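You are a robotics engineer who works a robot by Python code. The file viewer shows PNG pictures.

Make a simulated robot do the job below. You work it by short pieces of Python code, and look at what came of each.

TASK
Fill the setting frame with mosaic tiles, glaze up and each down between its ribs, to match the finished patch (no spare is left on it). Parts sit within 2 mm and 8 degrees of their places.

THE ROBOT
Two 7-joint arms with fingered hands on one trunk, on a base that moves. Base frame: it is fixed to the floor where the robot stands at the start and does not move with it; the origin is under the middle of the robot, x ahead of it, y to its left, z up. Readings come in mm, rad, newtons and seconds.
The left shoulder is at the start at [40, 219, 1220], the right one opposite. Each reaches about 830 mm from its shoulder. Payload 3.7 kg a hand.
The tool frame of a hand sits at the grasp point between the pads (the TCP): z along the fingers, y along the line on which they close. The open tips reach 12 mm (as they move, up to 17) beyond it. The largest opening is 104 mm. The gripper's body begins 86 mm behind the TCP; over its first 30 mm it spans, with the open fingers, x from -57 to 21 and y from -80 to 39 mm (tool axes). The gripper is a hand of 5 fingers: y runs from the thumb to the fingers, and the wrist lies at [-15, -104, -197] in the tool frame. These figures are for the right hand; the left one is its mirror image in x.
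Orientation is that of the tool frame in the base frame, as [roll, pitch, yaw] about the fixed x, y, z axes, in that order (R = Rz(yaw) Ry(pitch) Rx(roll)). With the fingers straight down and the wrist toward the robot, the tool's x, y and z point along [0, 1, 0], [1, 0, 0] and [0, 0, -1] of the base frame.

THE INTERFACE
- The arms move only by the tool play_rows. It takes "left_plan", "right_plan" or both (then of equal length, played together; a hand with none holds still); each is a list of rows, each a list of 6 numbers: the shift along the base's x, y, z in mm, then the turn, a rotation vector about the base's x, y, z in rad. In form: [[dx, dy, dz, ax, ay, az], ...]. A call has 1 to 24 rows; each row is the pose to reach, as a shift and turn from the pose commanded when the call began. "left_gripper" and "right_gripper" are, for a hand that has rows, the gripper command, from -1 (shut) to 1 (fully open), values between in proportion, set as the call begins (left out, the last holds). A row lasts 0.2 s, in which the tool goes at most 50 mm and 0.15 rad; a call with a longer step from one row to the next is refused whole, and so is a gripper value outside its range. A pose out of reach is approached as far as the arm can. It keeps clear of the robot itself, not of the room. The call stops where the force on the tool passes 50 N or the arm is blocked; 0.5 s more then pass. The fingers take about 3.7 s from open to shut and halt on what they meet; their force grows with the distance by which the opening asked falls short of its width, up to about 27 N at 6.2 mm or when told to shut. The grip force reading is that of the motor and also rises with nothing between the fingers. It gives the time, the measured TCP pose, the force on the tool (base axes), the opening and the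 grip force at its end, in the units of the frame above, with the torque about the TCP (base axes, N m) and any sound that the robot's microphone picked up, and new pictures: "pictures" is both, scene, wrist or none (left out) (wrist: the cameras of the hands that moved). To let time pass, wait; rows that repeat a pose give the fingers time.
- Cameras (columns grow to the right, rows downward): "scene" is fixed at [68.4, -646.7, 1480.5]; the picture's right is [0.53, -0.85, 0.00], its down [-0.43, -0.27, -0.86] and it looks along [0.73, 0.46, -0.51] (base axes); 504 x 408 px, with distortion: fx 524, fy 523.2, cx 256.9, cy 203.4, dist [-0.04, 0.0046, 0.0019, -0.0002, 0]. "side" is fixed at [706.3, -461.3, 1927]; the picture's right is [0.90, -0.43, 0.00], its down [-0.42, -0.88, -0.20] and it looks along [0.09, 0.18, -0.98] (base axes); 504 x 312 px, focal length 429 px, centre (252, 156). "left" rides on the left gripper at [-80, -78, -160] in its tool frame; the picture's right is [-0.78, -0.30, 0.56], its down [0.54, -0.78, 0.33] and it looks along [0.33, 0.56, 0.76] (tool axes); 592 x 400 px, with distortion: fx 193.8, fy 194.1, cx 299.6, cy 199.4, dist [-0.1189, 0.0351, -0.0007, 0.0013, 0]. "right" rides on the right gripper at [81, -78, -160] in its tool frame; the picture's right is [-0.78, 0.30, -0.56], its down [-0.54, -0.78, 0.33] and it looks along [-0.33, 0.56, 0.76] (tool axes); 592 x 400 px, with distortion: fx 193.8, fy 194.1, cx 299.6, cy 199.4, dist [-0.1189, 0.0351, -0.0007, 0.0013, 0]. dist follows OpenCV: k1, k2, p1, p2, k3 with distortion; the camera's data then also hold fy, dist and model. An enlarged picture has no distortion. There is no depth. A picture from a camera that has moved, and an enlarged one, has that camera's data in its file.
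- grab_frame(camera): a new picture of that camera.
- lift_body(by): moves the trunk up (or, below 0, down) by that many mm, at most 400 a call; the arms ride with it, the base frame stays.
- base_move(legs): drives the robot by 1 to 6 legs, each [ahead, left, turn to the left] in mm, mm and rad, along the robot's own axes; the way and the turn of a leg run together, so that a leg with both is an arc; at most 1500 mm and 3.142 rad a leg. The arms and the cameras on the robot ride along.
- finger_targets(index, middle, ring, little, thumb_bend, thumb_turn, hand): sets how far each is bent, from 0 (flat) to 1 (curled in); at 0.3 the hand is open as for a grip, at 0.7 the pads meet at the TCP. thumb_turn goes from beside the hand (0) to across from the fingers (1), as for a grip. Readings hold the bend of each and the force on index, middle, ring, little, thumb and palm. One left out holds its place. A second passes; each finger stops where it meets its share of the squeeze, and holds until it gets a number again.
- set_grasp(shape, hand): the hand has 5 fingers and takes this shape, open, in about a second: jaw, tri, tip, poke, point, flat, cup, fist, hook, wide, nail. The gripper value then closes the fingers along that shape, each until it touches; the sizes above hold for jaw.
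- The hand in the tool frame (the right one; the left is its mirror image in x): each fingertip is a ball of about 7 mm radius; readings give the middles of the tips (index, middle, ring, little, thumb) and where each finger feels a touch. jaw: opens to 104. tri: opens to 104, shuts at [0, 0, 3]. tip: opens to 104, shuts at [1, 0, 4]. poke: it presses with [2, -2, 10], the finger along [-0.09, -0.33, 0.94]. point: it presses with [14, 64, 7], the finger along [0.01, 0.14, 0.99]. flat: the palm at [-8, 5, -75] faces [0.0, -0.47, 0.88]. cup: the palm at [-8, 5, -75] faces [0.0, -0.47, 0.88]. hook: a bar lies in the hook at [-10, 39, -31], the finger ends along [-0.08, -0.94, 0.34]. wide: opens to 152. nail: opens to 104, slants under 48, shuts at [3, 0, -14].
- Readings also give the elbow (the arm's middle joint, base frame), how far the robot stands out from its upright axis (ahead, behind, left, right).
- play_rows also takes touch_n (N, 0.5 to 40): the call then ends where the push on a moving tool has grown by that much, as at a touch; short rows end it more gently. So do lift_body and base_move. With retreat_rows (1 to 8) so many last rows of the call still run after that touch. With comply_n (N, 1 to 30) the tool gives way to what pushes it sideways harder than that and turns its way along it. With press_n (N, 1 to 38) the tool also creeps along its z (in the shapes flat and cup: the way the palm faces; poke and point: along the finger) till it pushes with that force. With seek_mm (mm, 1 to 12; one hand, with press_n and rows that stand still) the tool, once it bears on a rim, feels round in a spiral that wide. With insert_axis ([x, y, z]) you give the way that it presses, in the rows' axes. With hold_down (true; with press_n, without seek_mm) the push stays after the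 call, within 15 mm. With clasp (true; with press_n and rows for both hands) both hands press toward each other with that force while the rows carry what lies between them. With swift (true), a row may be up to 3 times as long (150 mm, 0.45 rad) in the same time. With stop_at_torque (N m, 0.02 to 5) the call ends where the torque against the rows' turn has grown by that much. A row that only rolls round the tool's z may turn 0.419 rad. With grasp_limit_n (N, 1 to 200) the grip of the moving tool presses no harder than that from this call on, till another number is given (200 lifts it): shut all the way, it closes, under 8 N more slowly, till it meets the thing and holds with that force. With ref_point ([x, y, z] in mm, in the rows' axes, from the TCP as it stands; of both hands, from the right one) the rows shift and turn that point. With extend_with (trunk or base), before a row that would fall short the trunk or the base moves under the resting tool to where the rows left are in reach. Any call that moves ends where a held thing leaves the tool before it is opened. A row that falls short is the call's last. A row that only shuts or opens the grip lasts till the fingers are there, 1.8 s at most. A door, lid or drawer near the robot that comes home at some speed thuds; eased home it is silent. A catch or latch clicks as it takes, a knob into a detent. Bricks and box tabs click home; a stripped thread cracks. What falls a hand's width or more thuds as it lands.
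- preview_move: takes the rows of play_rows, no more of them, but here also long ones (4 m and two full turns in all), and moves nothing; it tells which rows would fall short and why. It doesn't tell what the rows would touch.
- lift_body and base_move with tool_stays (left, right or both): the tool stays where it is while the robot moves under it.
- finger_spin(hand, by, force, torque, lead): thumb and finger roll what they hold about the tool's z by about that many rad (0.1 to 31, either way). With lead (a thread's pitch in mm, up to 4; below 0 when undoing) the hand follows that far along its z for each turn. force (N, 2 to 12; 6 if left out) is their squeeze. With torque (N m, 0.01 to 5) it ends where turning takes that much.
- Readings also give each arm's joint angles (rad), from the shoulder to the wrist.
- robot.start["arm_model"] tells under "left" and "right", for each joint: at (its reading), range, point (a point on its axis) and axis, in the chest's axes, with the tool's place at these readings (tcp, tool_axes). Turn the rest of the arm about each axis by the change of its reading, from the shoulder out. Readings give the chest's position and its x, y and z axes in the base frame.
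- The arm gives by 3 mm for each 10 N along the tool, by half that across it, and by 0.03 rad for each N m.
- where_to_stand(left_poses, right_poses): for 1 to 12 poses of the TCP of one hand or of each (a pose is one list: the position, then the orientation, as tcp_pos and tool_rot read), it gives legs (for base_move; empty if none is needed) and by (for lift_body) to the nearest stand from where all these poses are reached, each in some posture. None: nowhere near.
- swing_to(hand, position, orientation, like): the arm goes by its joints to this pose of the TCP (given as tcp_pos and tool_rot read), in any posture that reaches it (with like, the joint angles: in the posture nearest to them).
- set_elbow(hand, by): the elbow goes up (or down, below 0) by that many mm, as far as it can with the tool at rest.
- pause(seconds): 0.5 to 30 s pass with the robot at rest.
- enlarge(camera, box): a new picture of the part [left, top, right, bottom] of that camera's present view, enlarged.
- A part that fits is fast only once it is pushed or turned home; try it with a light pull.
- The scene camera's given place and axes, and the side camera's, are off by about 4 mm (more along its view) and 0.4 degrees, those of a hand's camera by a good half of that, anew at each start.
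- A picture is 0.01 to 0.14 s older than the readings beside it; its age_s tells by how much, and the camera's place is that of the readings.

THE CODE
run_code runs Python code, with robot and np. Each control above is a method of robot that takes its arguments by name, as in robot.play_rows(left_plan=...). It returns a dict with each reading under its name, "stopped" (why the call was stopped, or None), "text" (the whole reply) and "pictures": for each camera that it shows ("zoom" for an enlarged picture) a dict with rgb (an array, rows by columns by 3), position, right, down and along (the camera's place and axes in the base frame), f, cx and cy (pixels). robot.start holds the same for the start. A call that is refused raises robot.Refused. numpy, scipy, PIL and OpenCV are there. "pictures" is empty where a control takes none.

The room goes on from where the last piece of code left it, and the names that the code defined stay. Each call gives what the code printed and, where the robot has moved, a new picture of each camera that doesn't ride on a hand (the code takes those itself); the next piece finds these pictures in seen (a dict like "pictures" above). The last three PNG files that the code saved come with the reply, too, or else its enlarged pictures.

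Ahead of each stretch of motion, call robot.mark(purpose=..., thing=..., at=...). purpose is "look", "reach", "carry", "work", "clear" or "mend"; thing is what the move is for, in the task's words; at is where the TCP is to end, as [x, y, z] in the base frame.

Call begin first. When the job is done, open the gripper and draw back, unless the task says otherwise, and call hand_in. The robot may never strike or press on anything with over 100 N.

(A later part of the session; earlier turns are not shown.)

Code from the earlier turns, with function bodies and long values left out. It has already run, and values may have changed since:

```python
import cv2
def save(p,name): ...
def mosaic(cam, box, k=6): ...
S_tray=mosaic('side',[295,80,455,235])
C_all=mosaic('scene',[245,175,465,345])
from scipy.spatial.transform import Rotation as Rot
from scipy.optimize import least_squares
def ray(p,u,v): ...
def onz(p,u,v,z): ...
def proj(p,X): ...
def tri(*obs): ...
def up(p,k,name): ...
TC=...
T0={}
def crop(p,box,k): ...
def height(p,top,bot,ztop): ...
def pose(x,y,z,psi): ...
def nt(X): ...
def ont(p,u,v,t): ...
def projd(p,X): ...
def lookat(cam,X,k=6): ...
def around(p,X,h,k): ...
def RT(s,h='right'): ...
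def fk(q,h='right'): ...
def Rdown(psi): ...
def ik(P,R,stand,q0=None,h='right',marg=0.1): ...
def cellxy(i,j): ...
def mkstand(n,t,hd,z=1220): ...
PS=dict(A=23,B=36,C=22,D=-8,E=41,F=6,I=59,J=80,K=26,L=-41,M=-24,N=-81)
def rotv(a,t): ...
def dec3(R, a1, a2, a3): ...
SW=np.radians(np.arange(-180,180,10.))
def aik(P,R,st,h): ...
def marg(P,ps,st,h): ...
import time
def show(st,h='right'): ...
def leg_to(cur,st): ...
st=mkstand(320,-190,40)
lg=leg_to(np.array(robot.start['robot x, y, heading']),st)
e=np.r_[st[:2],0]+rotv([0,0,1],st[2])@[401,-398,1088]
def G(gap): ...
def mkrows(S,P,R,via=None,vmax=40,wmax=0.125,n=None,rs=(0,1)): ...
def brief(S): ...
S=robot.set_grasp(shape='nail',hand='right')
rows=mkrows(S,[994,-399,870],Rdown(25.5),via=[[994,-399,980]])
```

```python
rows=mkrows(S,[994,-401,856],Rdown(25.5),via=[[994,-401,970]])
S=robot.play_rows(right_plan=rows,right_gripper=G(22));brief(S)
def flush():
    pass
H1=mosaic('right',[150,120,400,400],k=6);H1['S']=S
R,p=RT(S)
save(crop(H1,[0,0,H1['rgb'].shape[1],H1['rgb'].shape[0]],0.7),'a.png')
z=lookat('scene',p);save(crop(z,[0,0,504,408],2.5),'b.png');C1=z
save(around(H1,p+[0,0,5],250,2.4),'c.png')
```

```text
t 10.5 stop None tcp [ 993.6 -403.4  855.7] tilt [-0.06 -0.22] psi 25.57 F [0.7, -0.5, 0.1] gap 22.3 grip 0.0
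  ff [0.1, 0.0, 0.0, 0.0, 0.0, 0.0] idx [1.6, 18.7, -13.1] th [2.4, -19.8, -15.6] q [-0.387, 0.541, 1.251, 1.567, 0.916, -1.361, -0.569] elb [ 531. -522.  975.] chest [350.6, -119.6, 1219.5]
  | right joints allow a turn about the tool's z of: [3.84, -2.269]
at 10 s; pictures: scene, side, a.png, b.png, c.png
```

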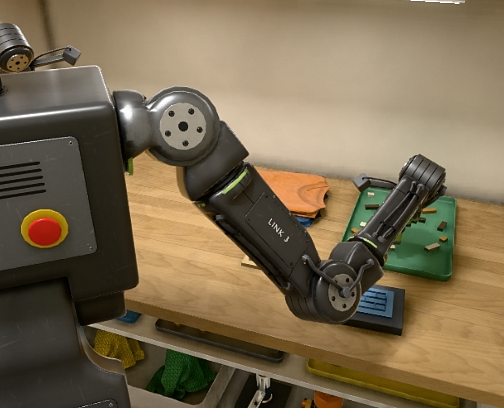

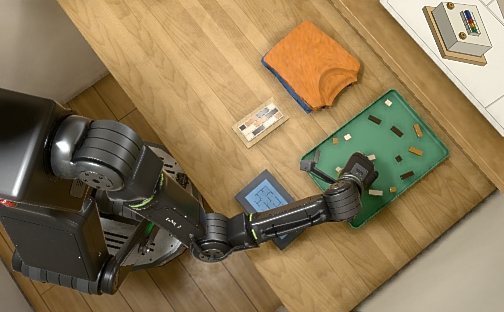

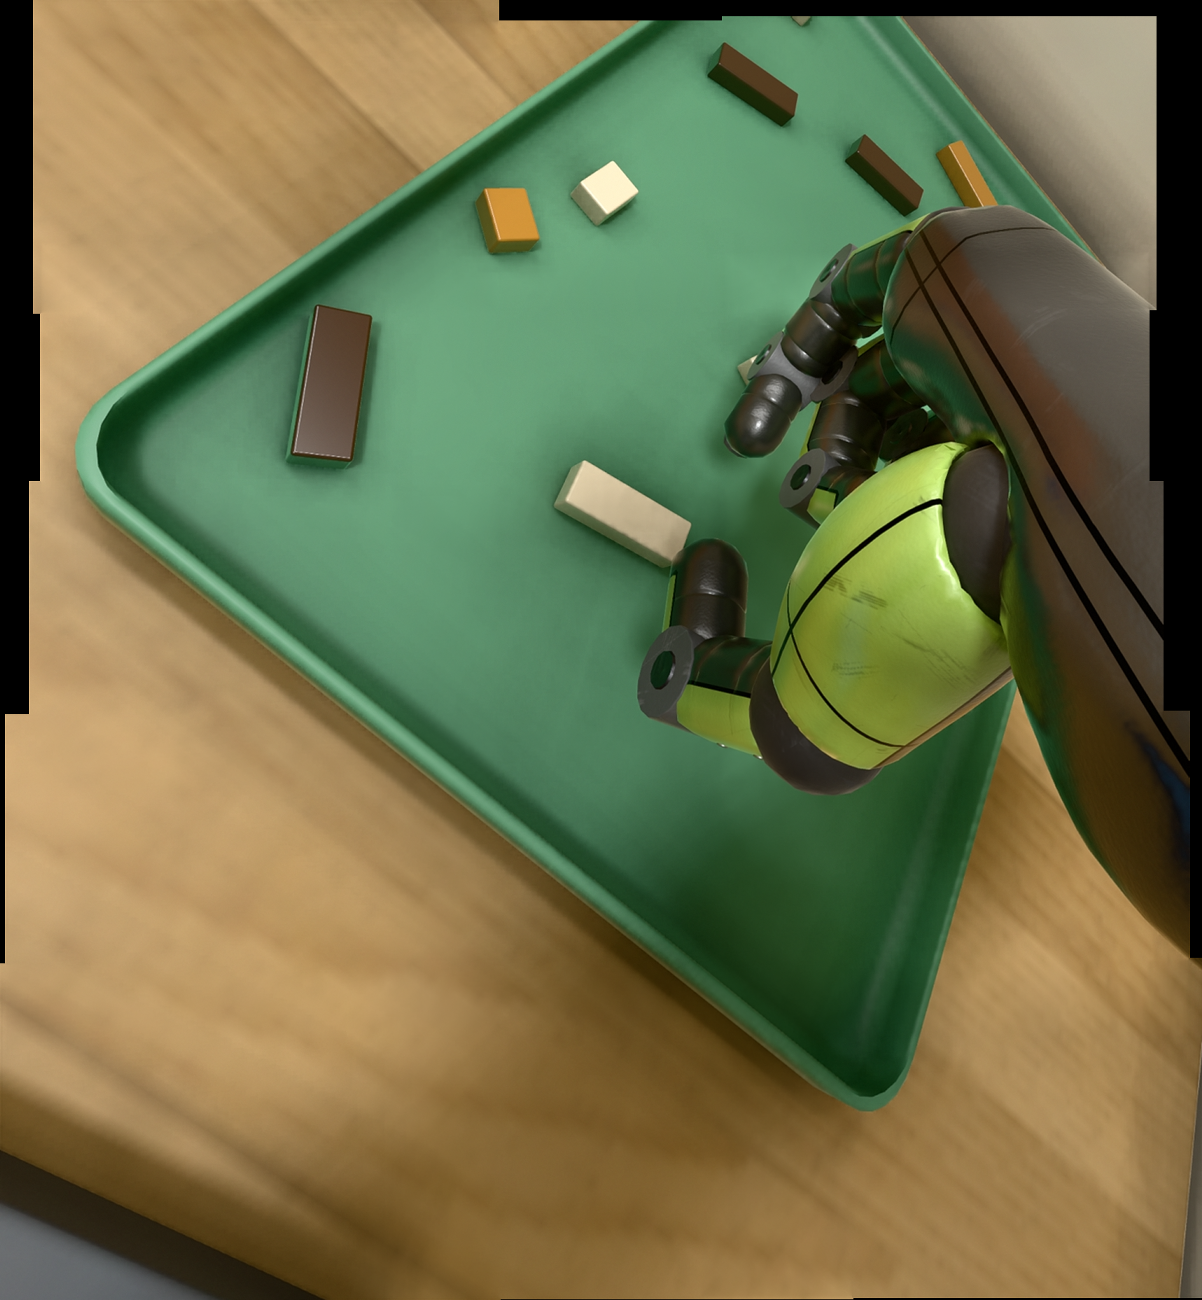

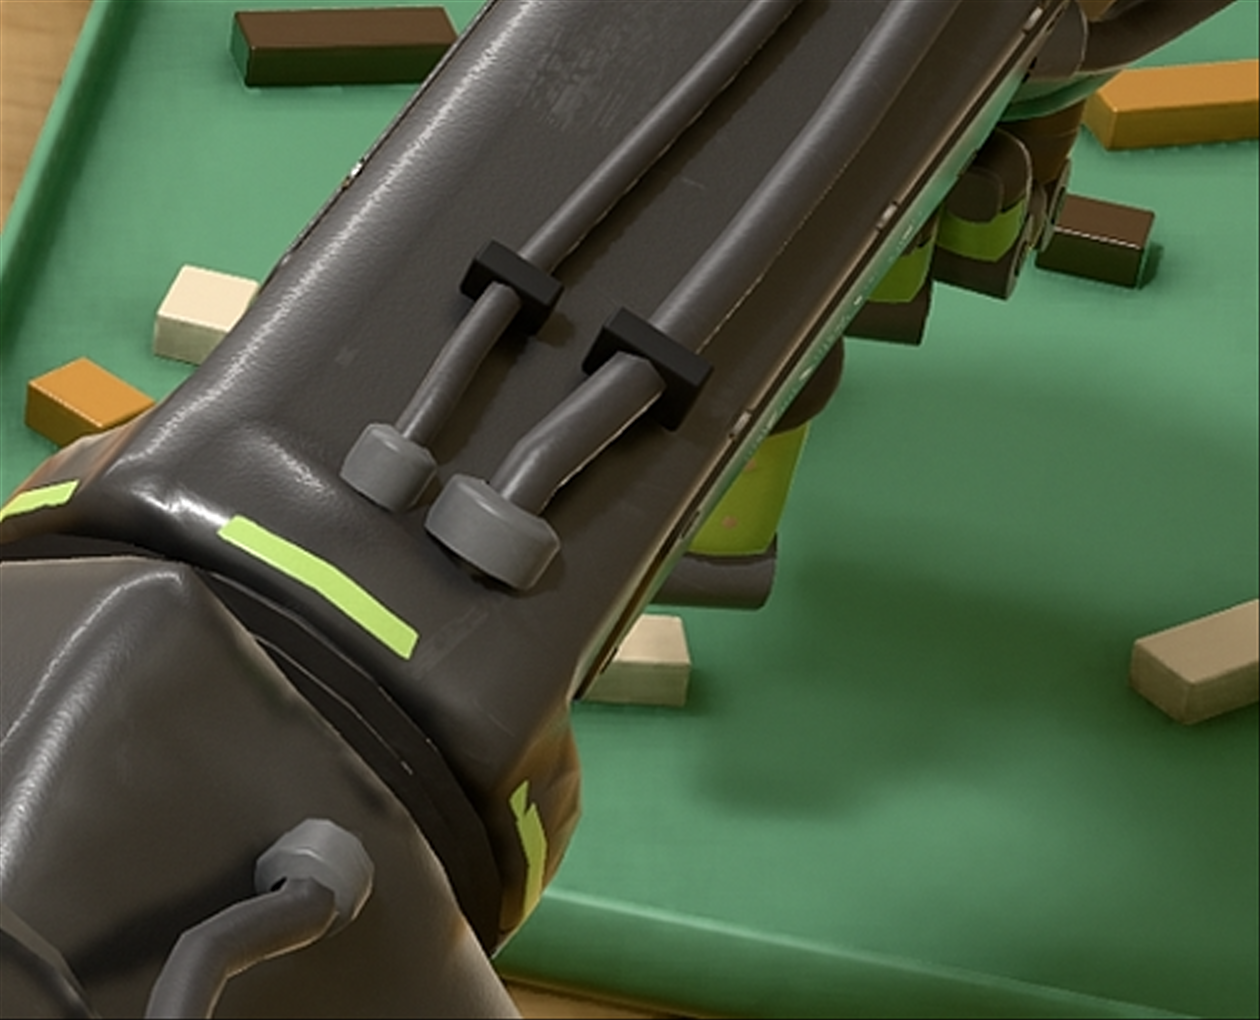

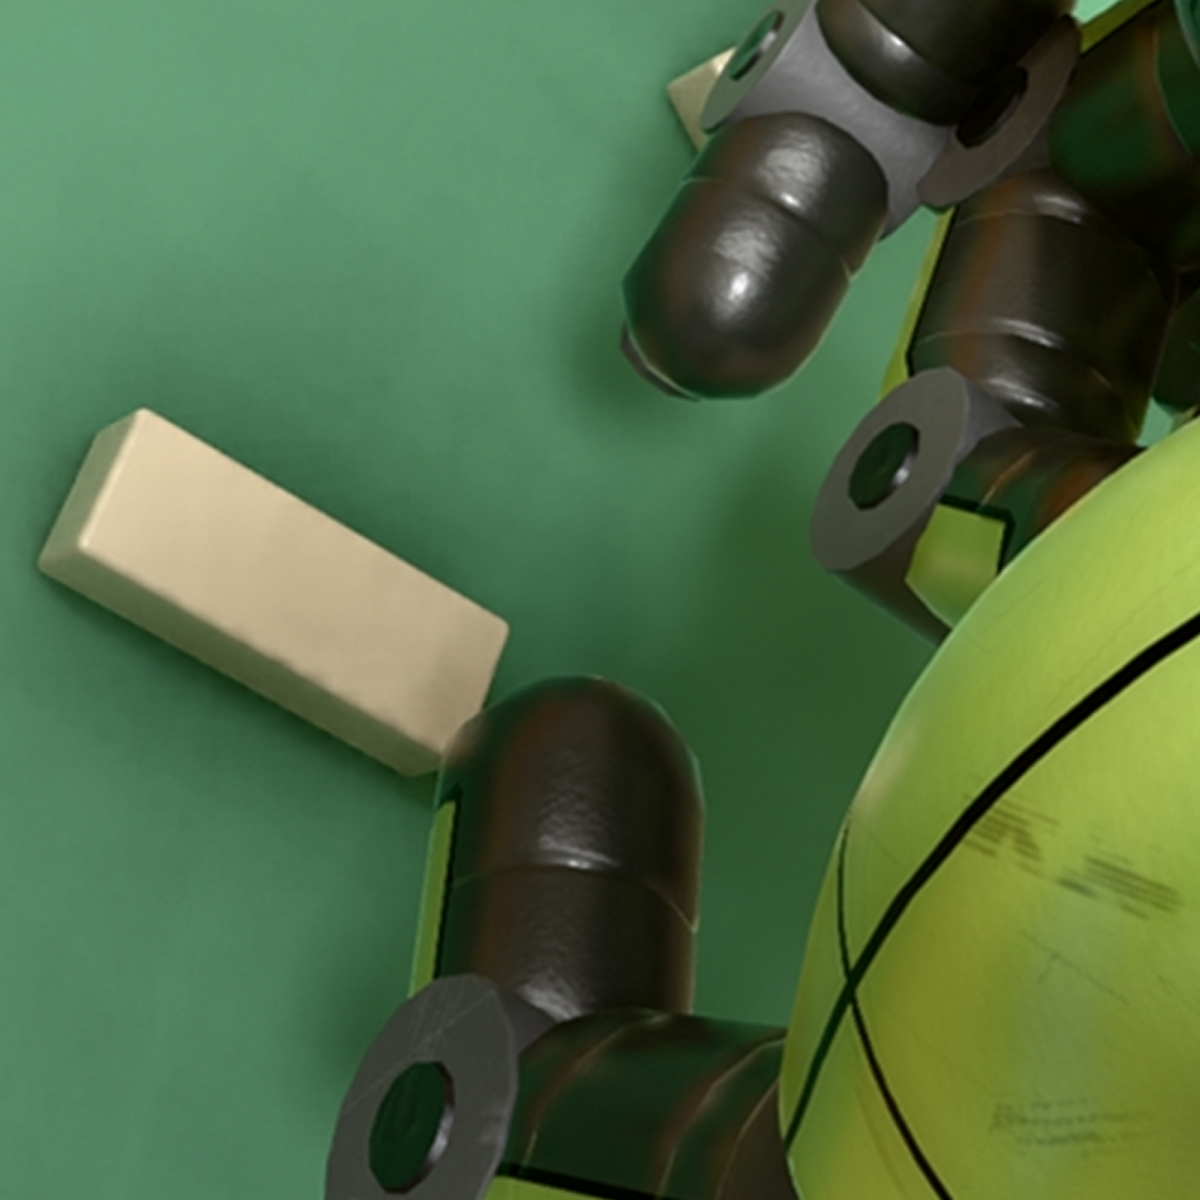

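```python
def camRT(p): return np.c_[p['right'],p['down'],p['along']],np.array(p['position'],float)
def withcam(p,R,t):
    q=dict(p);q['right'],q['down'],q['along']=R[:,0],R[:,1],R[:,2];q['position']=t;return q
def rv(w): return cv2.Rodrigues(np.asarray(w,float))[0]
def adj(p,d):
    R,t=camRT(p);return withcam(p,rv(d[3:6])@R,t+d[:3])
def totool(p,S):
    R,t=camRT(p);Rt,pt=RT(S);return withcam(p,Rt.T@R,Rt.T@(t-pt))
def sm(p):
    if 'sm' not in p: p['sm']=cv2.GaussianBlur(np.asarray(p['rgb']).astype(np.float32),(0,0),0.8)
    return p['sm']
BEV=0.4
def box_samples(dims,R,c,cam,step=1.2,interior=True):
    # returns unit-box coords, edge dir index, outward 3D normal (local), silhouette flag
    h=np.array(dims)/2;o=R.T@(np.array(cam['position'])-c);out=[]
    for a in range(3):
        b,d=[k for k in range(3) if k!=a]
        for sb in (-1,1):
            for sd in (-1,1):
                vb=o[b]*sb>h[b];vd=o[d]*sd>h[d]
                if not(vb or vd):continue
                sil=vb!=vd
                if not sil and (not interior or a==2):continue
                n=max(2,int((dims[a]-2)/step))
                for t in np.linspace(-1+1.2/h[a],1-1.2/h[a],n):
                    u=np.zeros(3);u[a]=t;u[b]=sb;u[d]=sd;e=np.zeros(3);e[a]=1
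                    m=u.copy();m[a]=0
                    v=o-u*h;nn=np.cross(v,e);nn/=np.linalg.norm(nn)
                    if nn@m<0:nn=-nn
                    off=-BEV*m+BEV*(nn if sil else m/np.sqrt(2))
                    # apparent width of the narrowest visible adjoining face
                    wd=min([abs(v[k])/np.linalg.norm(v)*dims[b+d-k] for k,vv in ((b,vb),(d,vd)) if vv])
                    if not sil and wd<1.5: continue
                    out.append(np.r_[u,e,off,sil,wd])
    return np.array(out)
def boxpts(sa,dims,R,c): return (sa[:,:3]*np.array(dims)/2+sa[:,6:9])@R.T+c
def findedges(cam,img,X,E,w,mode='edge'):
    uv=proj(cam,X);t=proj(cam,X+E*0.5)-uv;t/=np.linalg.norm(t,axis=1)[:,None];n=np.c_[-t[:,1],t[:,0]]
    s=np.arange(-w-2,w+2.01,0.5);prof=0
    for dt in (-1.5,0,1.5):
        q=uv[:,None]+n[:,None]*s[None,:,None]+t[:,None]*dt
        prof=prof+cv2.remap(img,q[...,0].astype(np.float32),q[...,1].astype(np.float32),cv2.INTER_CUBIC,borderMode=cv2.BORDER_REPLICATE)/3
    if mode=='edge': g=np.linalg.norm(prof[:,4:]-prof[:,:-4],axis=-1)[:,1:-1]
    else:
        y=prof.sum(-1);g=np.maximum(0,2*y[:,3:-3]-y[:,6:]-y[:,:-6])
    s=s[3:-3]
    pk=(g[:,1:-1]>=g[:,2:])&(g[:,1:-1]>=g[:,:-2])
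    sc=g[:,1:-1]*pk*np.exp(-0.5*(s[1:-1]/(0.7*w))**2);i=sc.argmax(1)+1;r=np.arange(len(i))
    a,b,c=g[r,i-1],g[r,i],g[r,i+1];d=s[i]+0.25*(a-c)/np.minimum(a-2*b+c,-1e-6)
    H,W=img.shape[:2]
    ok=(sc.max(1)>0)&(b>9)&(uv[:,0]>5)&(uv[:,0]<W-5)&(uv[:,1]>5)&(uv[:,1]<H-5)&(prof.sum(-1).min(1)>1)
    return uv+n*d[:,None],n,ok
def drawbox(im,cam,dims,R,c,col=(255,0,255)):
    h=np.array(dims)/2;o=R.T@(np.array(cam['position'])-c)
    for a in range(3):
        b,d=[k for k in range(3) if k!=a]
        for sb in (-1,1):
            for sd in (-1,1):
                if not(o[b]*sb>h[b] or o[d]*sd>h[d]):continue
                u=np.zeros((2,3));u[:,a]=[-1,1];u[:,b]=sb;u[:,d]=sd
                q=(proj(cam,(u*h)@R.T+c)*16).round().astype(int)
                if np.abs(q).max()<1e6: cv2.line(im,tuple(q[0].tolist()),tuple(q[1].tolist()),col,1,cv2.LINE_AA,4)
def Rz(a): return rotv([0,0,1],a)
_crop=crop
def crop(p,box,k):
    q=_crop(p,box,k);q.pop('sm',None);return q
DIM=np.array([34.3,15.2,11.5,7.2])
def dims(k,D=None):
    D=DIM if D is None else D
    return np.array([D[0] if TC[k][0][1]=='l' else D[1],D[2],D[3]])
keys=list(T0)
# initial camera fixes from clicked top centres
def fitcam(p,pts,uvs,sig=(4,.007)):
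    f=lambda d:np.r_[(proj(adj(p,d),pts)-uvs).ravel()/1.0,d[:3]/sig[0],d[3:]/sig[1]]
    s=least_squares(f,np.zeros(6),x_scale=[1,1,1,.001,.001,.001]);return s.x
top=lambda k:np.r_[T0[k][:2],834]
dsc=fitcam(C_all,np.array([top(k) for k in 'ANMLKIHFD']),np.array([(757,114),(710,296),(662,335),(637,432),(852,432),(1130,431),(1197,382),(1068,265),(1021,145)]))
dh=fitcam(H1,np.array([top(k) for k in 'LMNKB']),np.array([(333,382),(511,214),(612,186),(629,511),(756,77)])/0.7)
print(dsc,dh)
q=crop(adj(H1,dh),[300,0,1500,900],1.2)
for k in keys: drawbox(q['rgb'],q,dims(k),Rz(T0[k][2]),np.r_[T0[k][:2],830.4])
save(q,'a.png')
Ht=totool(around(H1,RT(S)[1]+[0,0,5],250,2.4),S);print(camRT(Ht))
print(proj(Ht,np.array(S['right_fingertips'])[[0,4]]))
def onx(p,u,v,x):
    o,d=ray(p,u,v);return o+d*(x-o[0])/d[0]
print(onx(Ht,733,290,2),onx(Ht,875,75,2),onx(Ht,572,805,2),onx(Ht,412,1122,12),onx(Ht,757,45,12))
```

```text
[ 2.37  0.5  -1.03 -0.   -0.   -0.  ] [ 4.13 -3.46  2.04 -0.01  0.01 -0.01]
(array([[-0.78, -0.53, -0.33],
       [ 0.3 , -0.78,  0.56],
       [-0.56,  0.33,  0.76]]), array([  81.72,  -77.71, -159.84]))
[[729.6  329.07]
 [572.28 837.79]]
[  2.    21.94 -12.55] [  2.    36.94 -22.47] [  2.   -17.14 -13.56] [ 12.   -41.78 -26.1 ] [ 12.    32.22 -23.44]
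at 10 s; pictures: a.png
```

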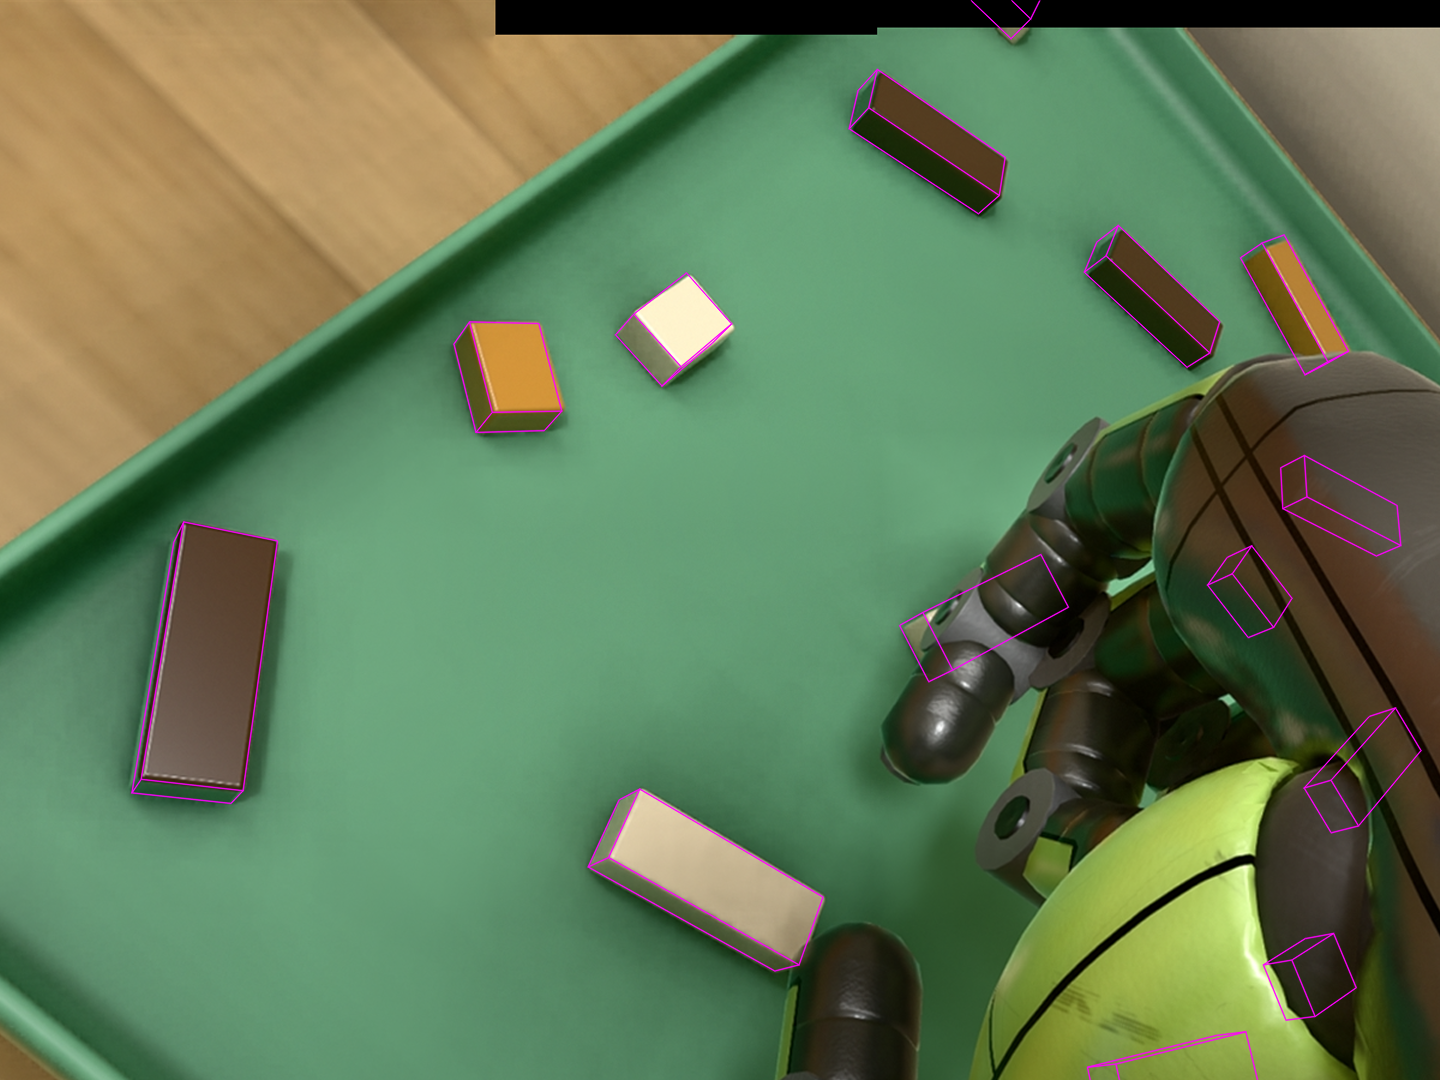

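```python
MOUNT=camRT(Ht)   # nominal hand camera in the tool frame
def toolof(cam):
    R,t=camRT(cam);Rt=R@MOUNT[0].T;return Rt,t-Rt@MOUNT[1]
TIPOFF=np.array([0,2.95,1.3])
# outline of palm/thumb base in normalised hand-camera coordinates
HP=np.array([(845,235),(905,212),(950,198),(1010,198),(1100,250),(1600,500),(1600,1300),(1190,965),(1090,870),(1005,710),(890,785),(830,805),(775,785),(745,765),(735,640),(770,600),(785,530),(768,490),(795,400),(780,320)])/0.7
HP=((HP-[H1['cx'],H1['cy']])/H1['f']*1000).astype(np.float32)
def handmask(cam,S,X,pad=1.2):
    Rt,pt=toolof(cam);Xt=(X-pt)@Rt;o=MOUNT[1];d=Xt-o;L=np.linalg.norm(d,axis=1);d=d/L[:,None]
    c=d@MOUNT[0];xy=c[:,:2]/c[:,2:]*1000
    ok=np.array([cv2.pointPolygonTest(HP,(float(a),float(b)),False)<0 for a,b in xy])
    ti=np.array(S['right_fingertips'][0])+TIPOFF;tt=np.array(S['right_fingertips'][4])+TIPOFF
    balls=[(ti+s*np.array([0,15,-10.]),7.7) for s in np.linspace(0,1,5)]+[(ti+np.array([0,15,-10.]),13),(ti+np.array([0,22,-20.]),12),(ti+np.array([0,28,-32.]),14)]
    balls+=[(tt+s*np.array([0,-24.6,-12.5]),8.4) for s in np.linspace(0,1,7)]+[(tt+np.array([0,-24.6,-12.5]),14),(tt+np.array([0,-30,-28]),13)]
    for b,r in balls:
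        v=b-o;s=d@v;ok&=np.linalg.norm(v-d*s[:,None],axis=1)>r+pad
    return ok
def ba(ims,TP,ztop,D,ws):
    names=list(ims);nk=len(keys)
    for w in ws:
        obs=[]
        for ci,nm in enumerate(names):
            p,d,sig=ims[nm];cam=adj(p,d);img=sm(p)
            for ki,k in enumerate(keys):
                R=Rz(TP[k][2]);c=np.r_[TP[k][:2],ztop-D[3]/2]
                sa=box_samples(dims(k,D),R,c,cam,step=2.0);X=boxpts(sa,dims(k,D),R,c)
                uv,n,ok=findedges(cam,img,X,sa[:,3:6]@R.T,w*(1.5 if nm=='H1' else 1))
                ok&=(sa[:,10]*cam['f']/np.linalg.norm(c-cam['position'])>4.5)
                if 'S' in p: ok&=handmask(cam,p['S'],X)
                wt=np.where(sa[:,2]==-1,0.5,1)*np.where(sa[:,9]==1,1,0.5)
                if ok.sum()>3: obs.append((ci,ki,sa[ok],uv[ok],n[ok]*wt[ok,None]))
        x0=np.r_[np.concatenate([ims[n][1] for n in names]),np.concatenate([TP[k] for k in keys]),ztop,D];o=6*len(names)
        def f(x):
            cams=[adj(ims[n][0],x[6*i:6*i+6]) for i,n in enumerate(names)];r=[]
            Rs=[Rz(x[o+3*ki+2]) for ki in range(nk)]
            for ci,ki,sa,uv,n in obs:
                t=x[o+3*ki:o+3*ki+3];X=boxpts(sa,dims(keys[ki],x[-4:]),Rs[ki],np.r_[t[:2],x[-5]-x[-1]/2])
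                e=((proj(cams[ci],X)-uv)*n).sum(1)/0.4;r.append(0.5*np.sign(e)*np.sqrt(np.log1p(e*e)))
            for i,nm in enumerate(names): r+= [x[6*i:6*i+3]/ims[nm][2][0],x[6*i+3:6*i+6]/ims[nm][2][1]]
            return np.concatenate(r)
        s=least_squares(f,x0,x_scale='jac',max_nfev=12);x=s.x
        for i,nm in enumerate(names): ims[nm][1]=x[6*i:6*i+6]
        TP={k:x[o+3*i:o+3*i+3] for i,k in enumerate(keys)};ztop=x[-5];D=x[-4:]
        print(w,len(s.fun),np.sqrt(np.mean(s.fun**2)),ztop,D)
    return TP,ztop,D
ims={'side':[S_tray,np.zeros(6),(4,.006)],'scene':[C_all,dsc,(4,.006)],'H1':[H1,dh,(2.5,.005)]}
t0=time.time();TP,ZT,DIM=ba(ims,dict(T0),834,DIM,[4,3,2.5]);print(time.time()-t0)
for n in ims: print(n,ims[n][1][:3],ims[n][1][3:]*1000)
for k in keys: print(k,TP[k][:2],np.degrees(TP[k][2]).round(1))
cam=adj(H1,ims['H1'][1]);Rt,pt=toolof(cam);print('tool by camera',pt,np.degrees(Rot.from_matrix(Rt@RT(S)[0].T).as_rotvec()),'K in tool',Rt.T@(np.r_[TP['K'][:2],ZT]-pt))
q=crop(cam,[350,150,1150,900],1.8)
for k in keys: drawbox(q['rgb'],q,dims(k),Rz(TP[k][2]),np.r_[TP[k][:2],ZT-DIM[3]/2])
save(q,'a.png')
q=crop(adj(C_all,ims['scene'][1]),[580,90,1260,490],2.2)
for k in keys: drawbox(q['rgb'],q,dims(k),Rz(TP[k][2]),np.r_[TP[k][:2],ZT-DIM[3]/2])
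save(q,'b.png')
```

```text
4 1449 0.29871277490198456 834.0377691684731 [34.37 15.43 12.    7.63]
3 1522 0.2731814551705728 833.9807591219054 [34.38 15.47 11.99  7.63]
2.5 1445 0.263220733187717 833.9356420213941 [34.35 15.44 12.    7.63]
3.7474653720855713
side [-0.11  0.32  3.21] [2.7  3.44 4.7 ]
scene [ 0.28  2.5  -4.31] [ 0.81 -1.47 -1.31]
H1 [-0.04 -1.11  0.45] [-1.17  3.32  0.79]
A [1190.27 -281.57] -67.2
B [1135.18 -306.54] -55.3
C [1172.77 -360.58] -67.9
D [1223.76 -382.66] 82.1
E [1190.4  -428.53] -49.3
F [1141.37 -426.91] -83.1
G [1139.43 -474.27] -3.2
H [1087.14 -490.62] -16.4
I [1043.3  -478.76] -31.1
J [1069.93 -392.13] -9.3
K [ 990.38 -395.05] -64.1
L [ 949.93 -330.32] 49.0
M [1013.28 -313.53] 68.2
N [1047.09 -318.31] 7.0
tool by camera [ 993.08 -404.62  855.84] [-0.07  0.19  0.05] K in tool [ 9.85  1.83 21.87]
at 10 s; pictures: a.png, b.png
```

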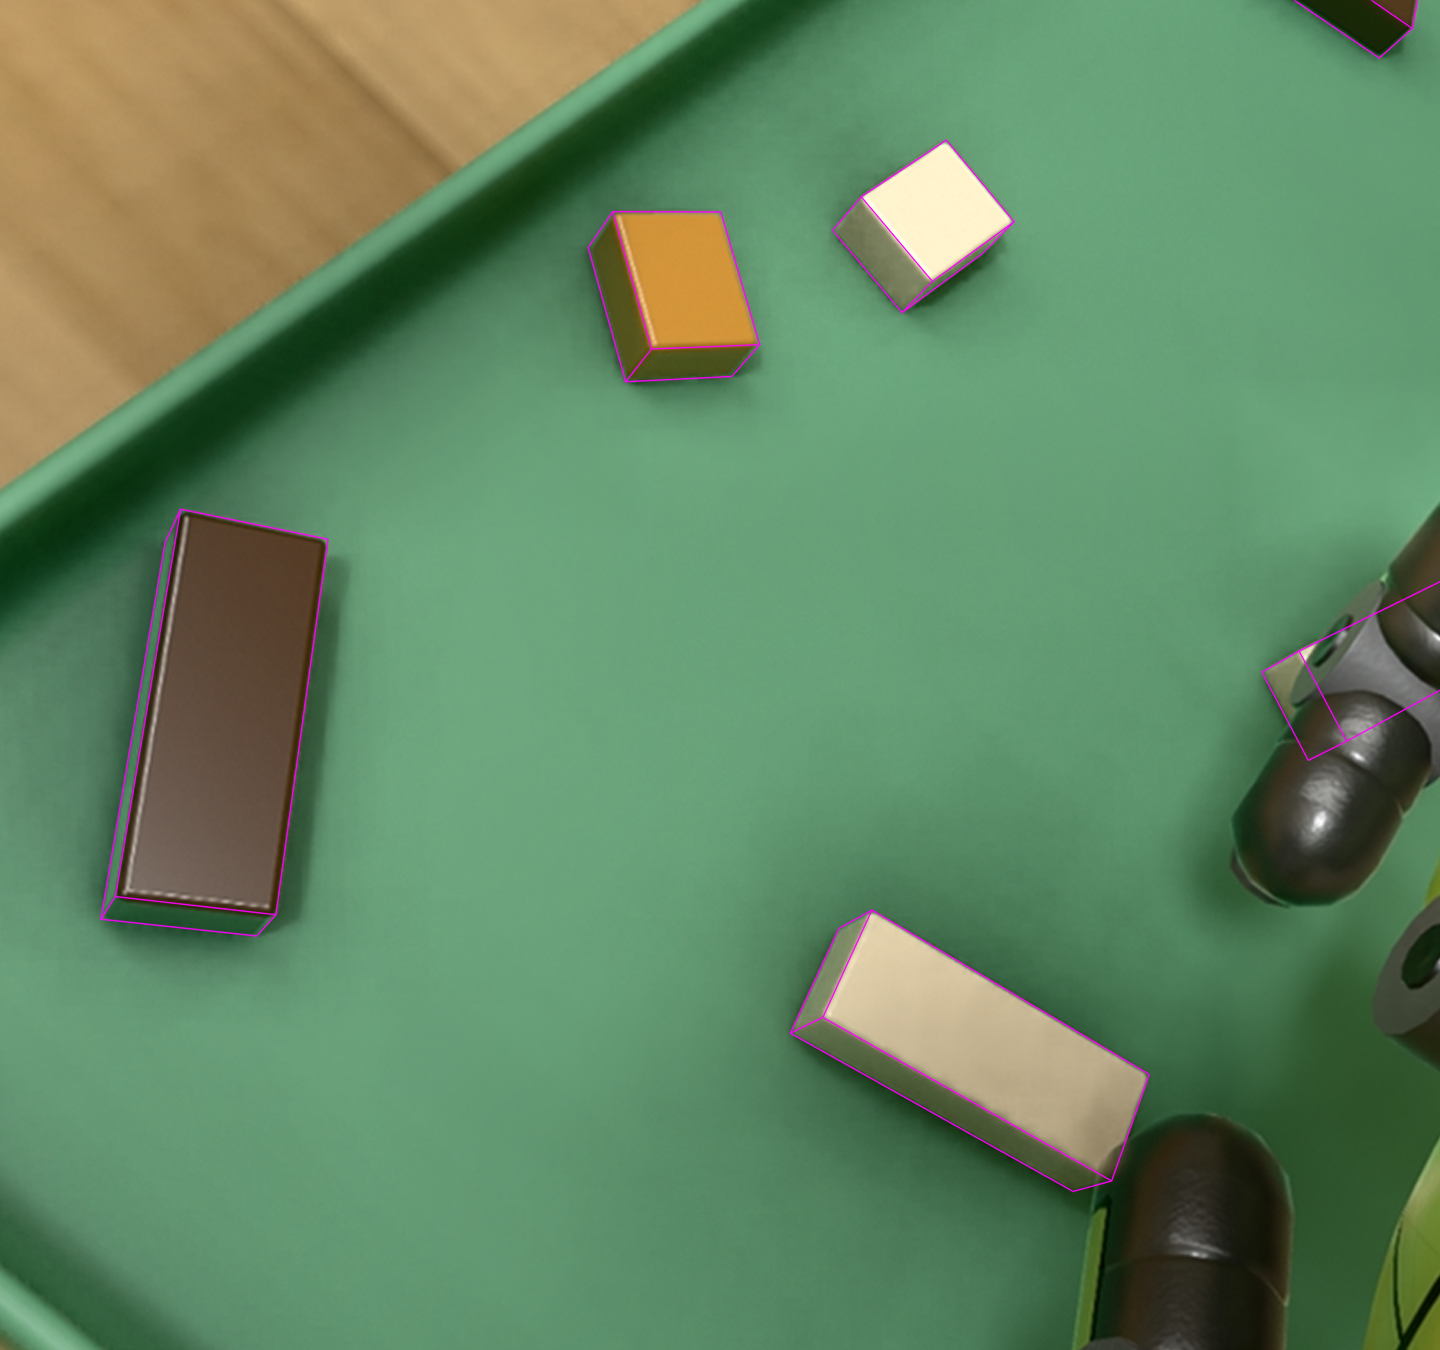

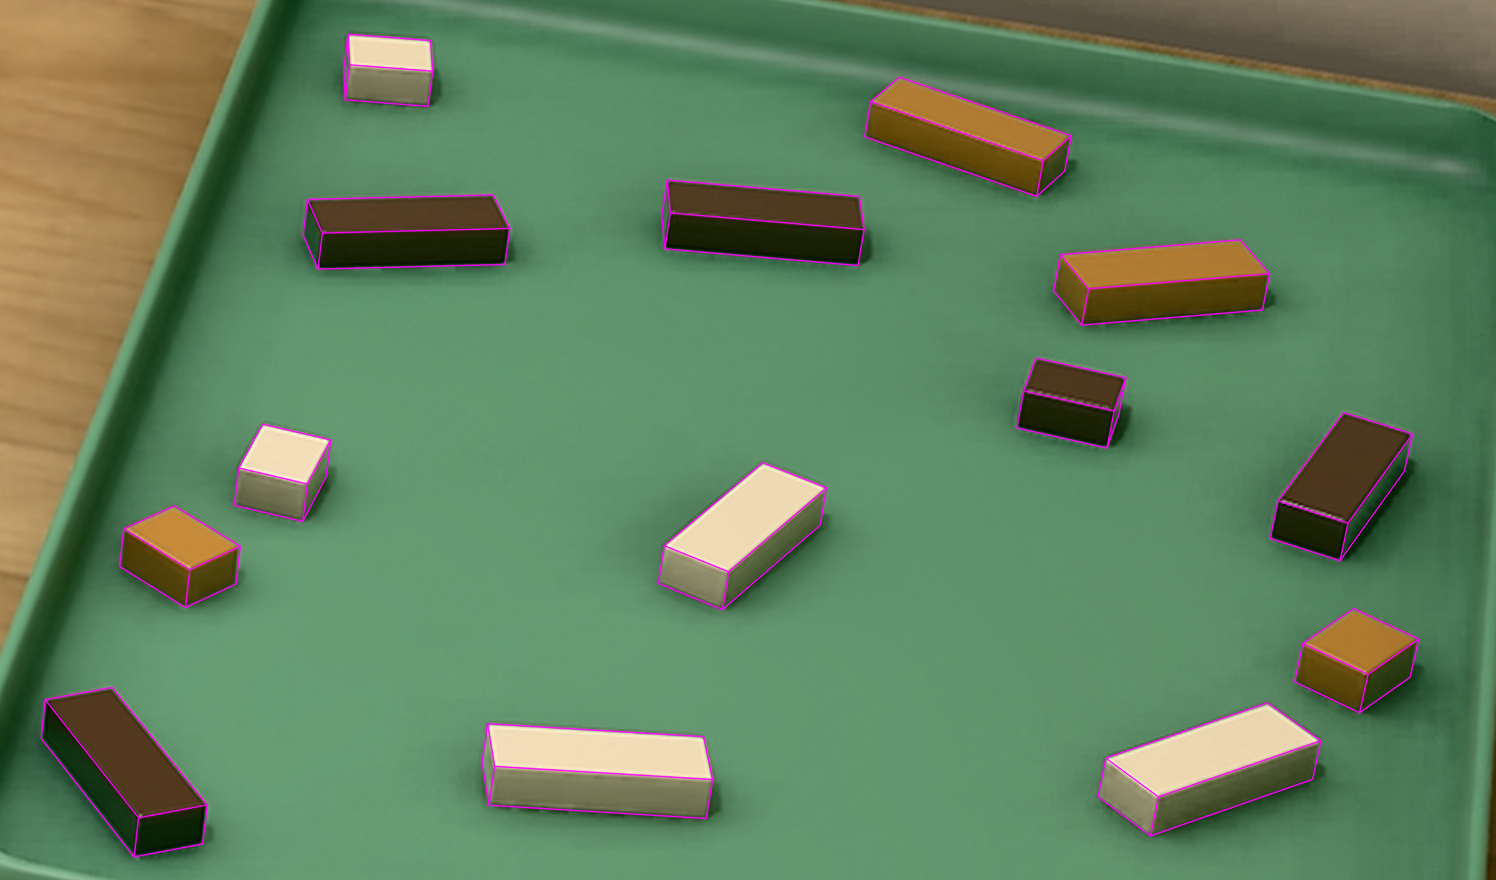

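```python
INTRAY=set(keys)
def trayboxes(ex=()): return [(dims(k),Rz(TP[k][2]),np.r_[TP[k][:2],ZT-DIM[3]/2]) for k in keys if k in INTRAY and k not in ex]
def model_from_boxes(cam,boxes,S=None,step=1.5):
    Xs=[];Es=[];Ws=[]
    for d,R,c in boxes:
        if (c-cam['position'])@cam['along']<60: continue
        sa=box_samples(d,R,c,cam,step=step);X=boxpts(sa,d,R,c)
        ok=(sa[:,10]*cam['f']/np.linalg.norm(c-cam['position'])>4.5)
        Xs.append(X[ok]);Es.append((sa[:,3:6]@R.T)[ok]);Ws.append((np.where(sa[:,2]==-1,0.5,1)*np.where(sa[:,9]==1,1,0.5))[ok])
    X,E,W=np.vstack(Xs),np.vstack(Es),np.concatenate(Ws)
    uv=proj(cam,X);H_,W_=cam['rgb'].shape[:2];ok=(uv>8).all(1)&(uv[:,0]<W_-8)&(uv[:,1]<H_-8)
    if S is not None: ok&=handmask(cam,S,X)
    return X[ok],E[ok],W[ok]
def grads(p,sig=2.0):
    key='g%s'%sig
    if key not in p:
        im=cv2.GaussianBlur(np.asarray(p['rgb']).astype(np.float32),(0,0),sig)
        p[key]=(cv2.Sobel(im,-1,1,0)/8,cv2.Sobel(im,-1,0,1)/8)
    return p[key]
def coarse(p,cam,X,E,rng=(5,5,3),st=0.5):
    gx,gy=grads(p);uv=proj(cam,X);t=proj(cam,X+E*0.5)-uv;t/=np.linalg.norm(t,axis=1)[:,None];n=np.c_[-t[:,1],t[:,0]]
    if len(X)>350:
        i=np.linspace(0,len(X)-1,350).astype(int);X=X[i];n=n[i]
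    D=np.stack(np.meshgrid(np.arange(-rng[0],rng[0]+.01,st),np.arange(-rng[1],rng[1]+.01,st),np.arange(-rng[2],rng[2]+.01,1.0)),-1).reshape(-1,3)
    q=proj(cam,X[None]-D[:,None]).round().astype(int);u=np.clip(q[...,0],0,gx.shape[1]-1);v=np.clip(q[...,1],0,gx.shape[0]-1)
    g=np.linalg.norm(gx[v,u]*n[None,:,0,None]+gy[v,u]*n[None,:,1,None],axis=-1)
    sc=np.minimum(g,12).mean(1);return D[sc.argmax()],sc.max()
def rob(e,s=0.5):
    e=e/s;return 0.5*np.sign(e)*np.sqrt(np.log1p(e*e))
R_,t_=camRT(H1);Rt_,_=RT(H1['S'])
DM=np.r_[Rt_.T@ims['H1'][1][:3],Rt_.T@ims['H1'][1][3:]]  # running mount correction, tool axes
def look(S,box=(190,130,385,335)):
    p=mosaic('right',list(box),k=6);p['S']=S;sm(p);return p
def locate(p,modelf,verbose=True):
    S=p['S'];Rt,pt=RT(S);d0=np.r_[Rt@DM[:3],Rt@DM[3:]];d=d0.copy()
    X,E,W=modelf(adj(p,d))[:3];dd,sc=coarse(p,adj(p,d),X,E);d[:3]+=dd
    for w in (6,4,3):
        cam=adj(p,d);X,E,W=modelf(cam);uv,n,ok=findedges(cam,sm(p),X,E,w);X,uv,n=X[ok],uv[ok],n[ok]*W[ok,None]
        f=lambda x:np.r_[rob(((proj(adj(p,x),X)-uv)*n).sum(1),0.5 if w<6 else 1.5),(x-d0)[:3]/2.5,(x-d0)[3:]/0.004]
        s=least_squares(f,d,x_scale='jac',max_nfev=20);d=s.x
    cam=adj(p,d);Rc,pc=toolof(cam);e=((proj(cam,X)-uv)*n).sum(1)
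    if verbose: print('located',pc,'minus reading',pc-pt,'rot(mrad)',Rt.T@d[3:]*1000,'n',len(X),'med',np.median(np.abs(e)).round(2),'score',sc.round(1),'tilt',np.degrees(Rc[:2,2]))
    return cam
def view(cam,boxes,name,h=230,k=2.4,lines=None):
    Rc,pc=toolof(cam);q=around(cam,pc+Rc@[2,2,-5],h,k)
    for b in boxes: drawbox(q['rgb'],q,*b)
    for a,b in (lines or []):
        w=(proj(q,np.array([a,b]))*16).round().astype(int);cv2.line(q['rgb'],tuple(w[0].tolist()),tuple(w[1].tolist()),(255,255,0),1,cv2.LINE_AA,4)
    if name: save(q,name)
    return q
def asS(cam):
    Rc,pc=toolof(cam);return {'right_tool_rot':Rot.from_matrix(Rc).as_euler('xyz'),'right_tcp_pos':pc}
PIN=np.array([2.5,2.4,-3.0])
Rg=Rdown(np.degrees(TP['K'][2])+90);Pg=np.r_[TP['K'][:2],ZT-DIM[3]]-Rg@PIN
print(Pg)
robot.mark(purpose='reach',thing='long cream tile',at=Pg.round().tolist())
rows=mkrows(asS(cam),Pg+[0,0,4.5],Rg,via=[Pg+[0,0,24]],vmax=10)
S=robot.play_rows(right_plan=rows);brief(S)
H2=look(S);cam=locate(H2,lambda c:model_from_boxes(c,trayboxes(),S));Rc,pc=toolof(cam)
print('K bottom in ct',Rc.T@(np.r_[TP['K'][:2],ZT-DIM[3]]-pc));view(cam,trayboxes(),'a.png');
```

```text
[ 989.31 -398.35  823.3 ]
t 12.4 stop None tcp [ 988.7 -395.2  829.6] tilt [0.26 0.19] psi 25.68 F [-0.4, 0.4, 0.5] gap 22.3 grip 0.1
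  ff [0.0, 0.0, 0.0, 0.1, 0.0, 0.0] idx [1.6, 18.7, -13.1] th [2.4, -19.8, -15.6] q [-0.374, 0.494, 1.218, 1.548, 0.904, -1.299, -0.602] elb [ 531. -514.  962.] chest [350.6, -119.5, 1219.5]
  | right joints allow a turn about the tool's z of: [3.84, -2.269]
located [ 988.87 -397.25  828.64] minus reading [ 0.17 -2.05 -0.96] rot(mrad) [ 3.27 -0.15 -1.27] n 396 med 0.22 score 10.4 tilt [ 0.1 -0. ]
K bottom in ct [1.33 2.31 2.34]
at 12 s; pictures: scene, side, a.png
```

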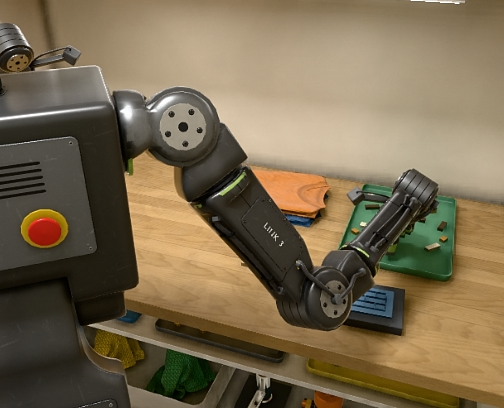

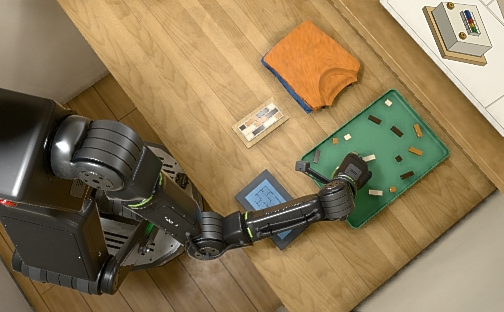

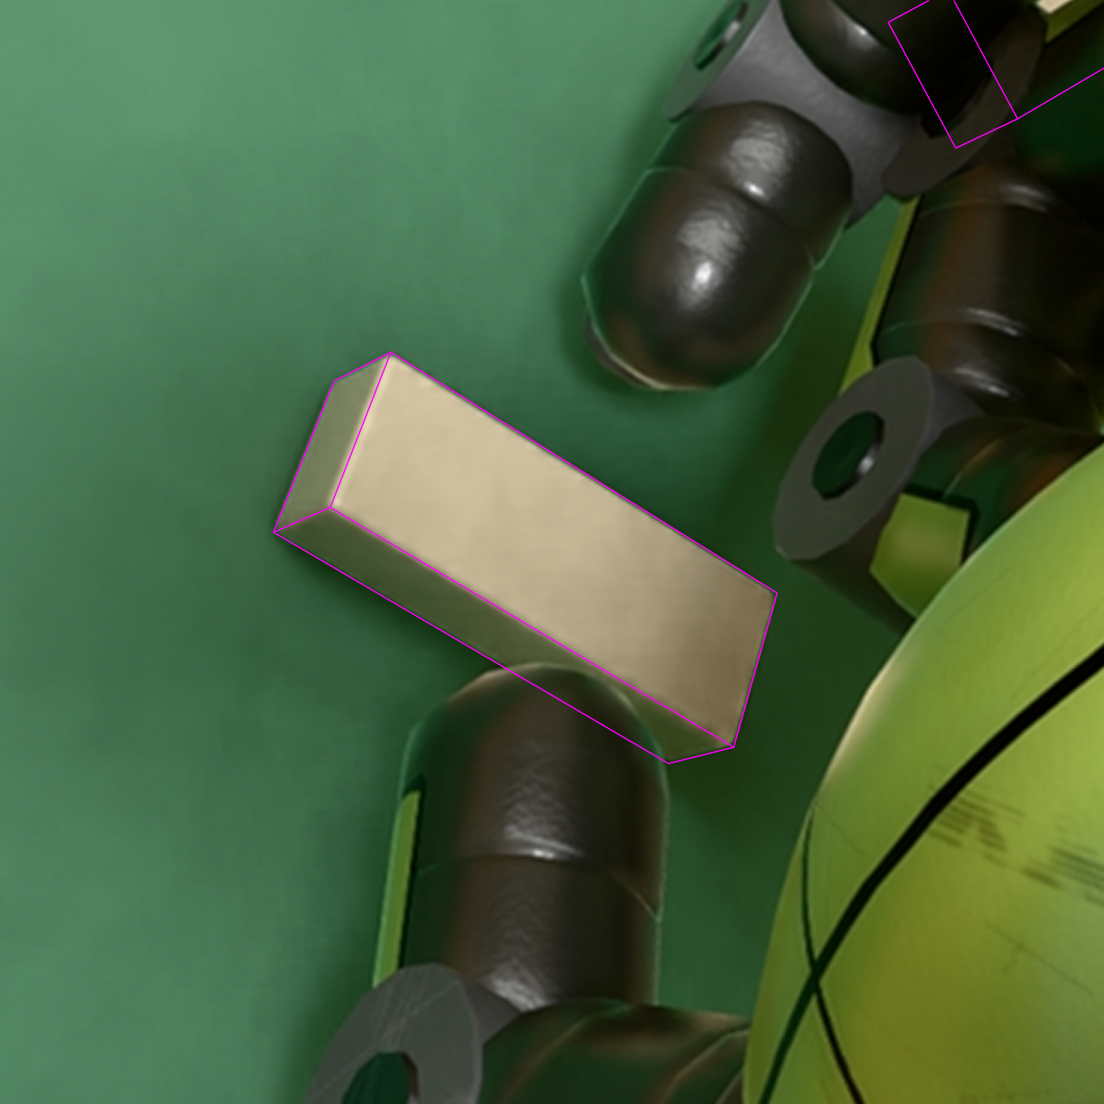

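```python
d=(Rc@np.array([-1.1,0,0])).round(2).tolist()
S=robot.play_rows(right_plan=[d+[0,0,0]]*4,press_n=3);brief(S)
H3=look(S);cam=locate(H3,lambda c:model_from_boxes(c,trayboxes(),S));Rc,pc=toolof(cam)
print('K bottom in ct',Rc.T@(np.r_[TP['K'][:2],ZT-DIM[3]]-pc));view(cam,trayboxes(),'a.png');
```

```text
t 13.5 stop None tcp [ 989.6 -396.7  824.7] tilt [0.26 0.19] psi 25.68 F [-0.4, -0.2, -0.4] gap 22.3 grip 0.1
  ff [0.0, 0.1, 0.0, 0.0, 0.0, 0.1] idx [1.6, 18.7, -13.1] th [2.4, -19.8, -15.6] q [-0.37, 0.492, 1.215, 1.534, 0.904, -1.288, -0.613] elb [ 528. -511.  962.] chest [350.6, -119.5, 1219.5]
  | right joints allow a turn about the tool's z of: [3.84, -1.92]
located [ 989.78 -398.26  824.84] minus reading [ 0.18 -1.56  0.14] rot(mrad) [ 1.26 -1.43  0.07] n 392 med 0.24 score 10.2 tilt [ 0.09 -0.04]
K bottom in ct [ 2.63  1.93 -1.46]
at 14 s; pictures: scene, side, a.png
```

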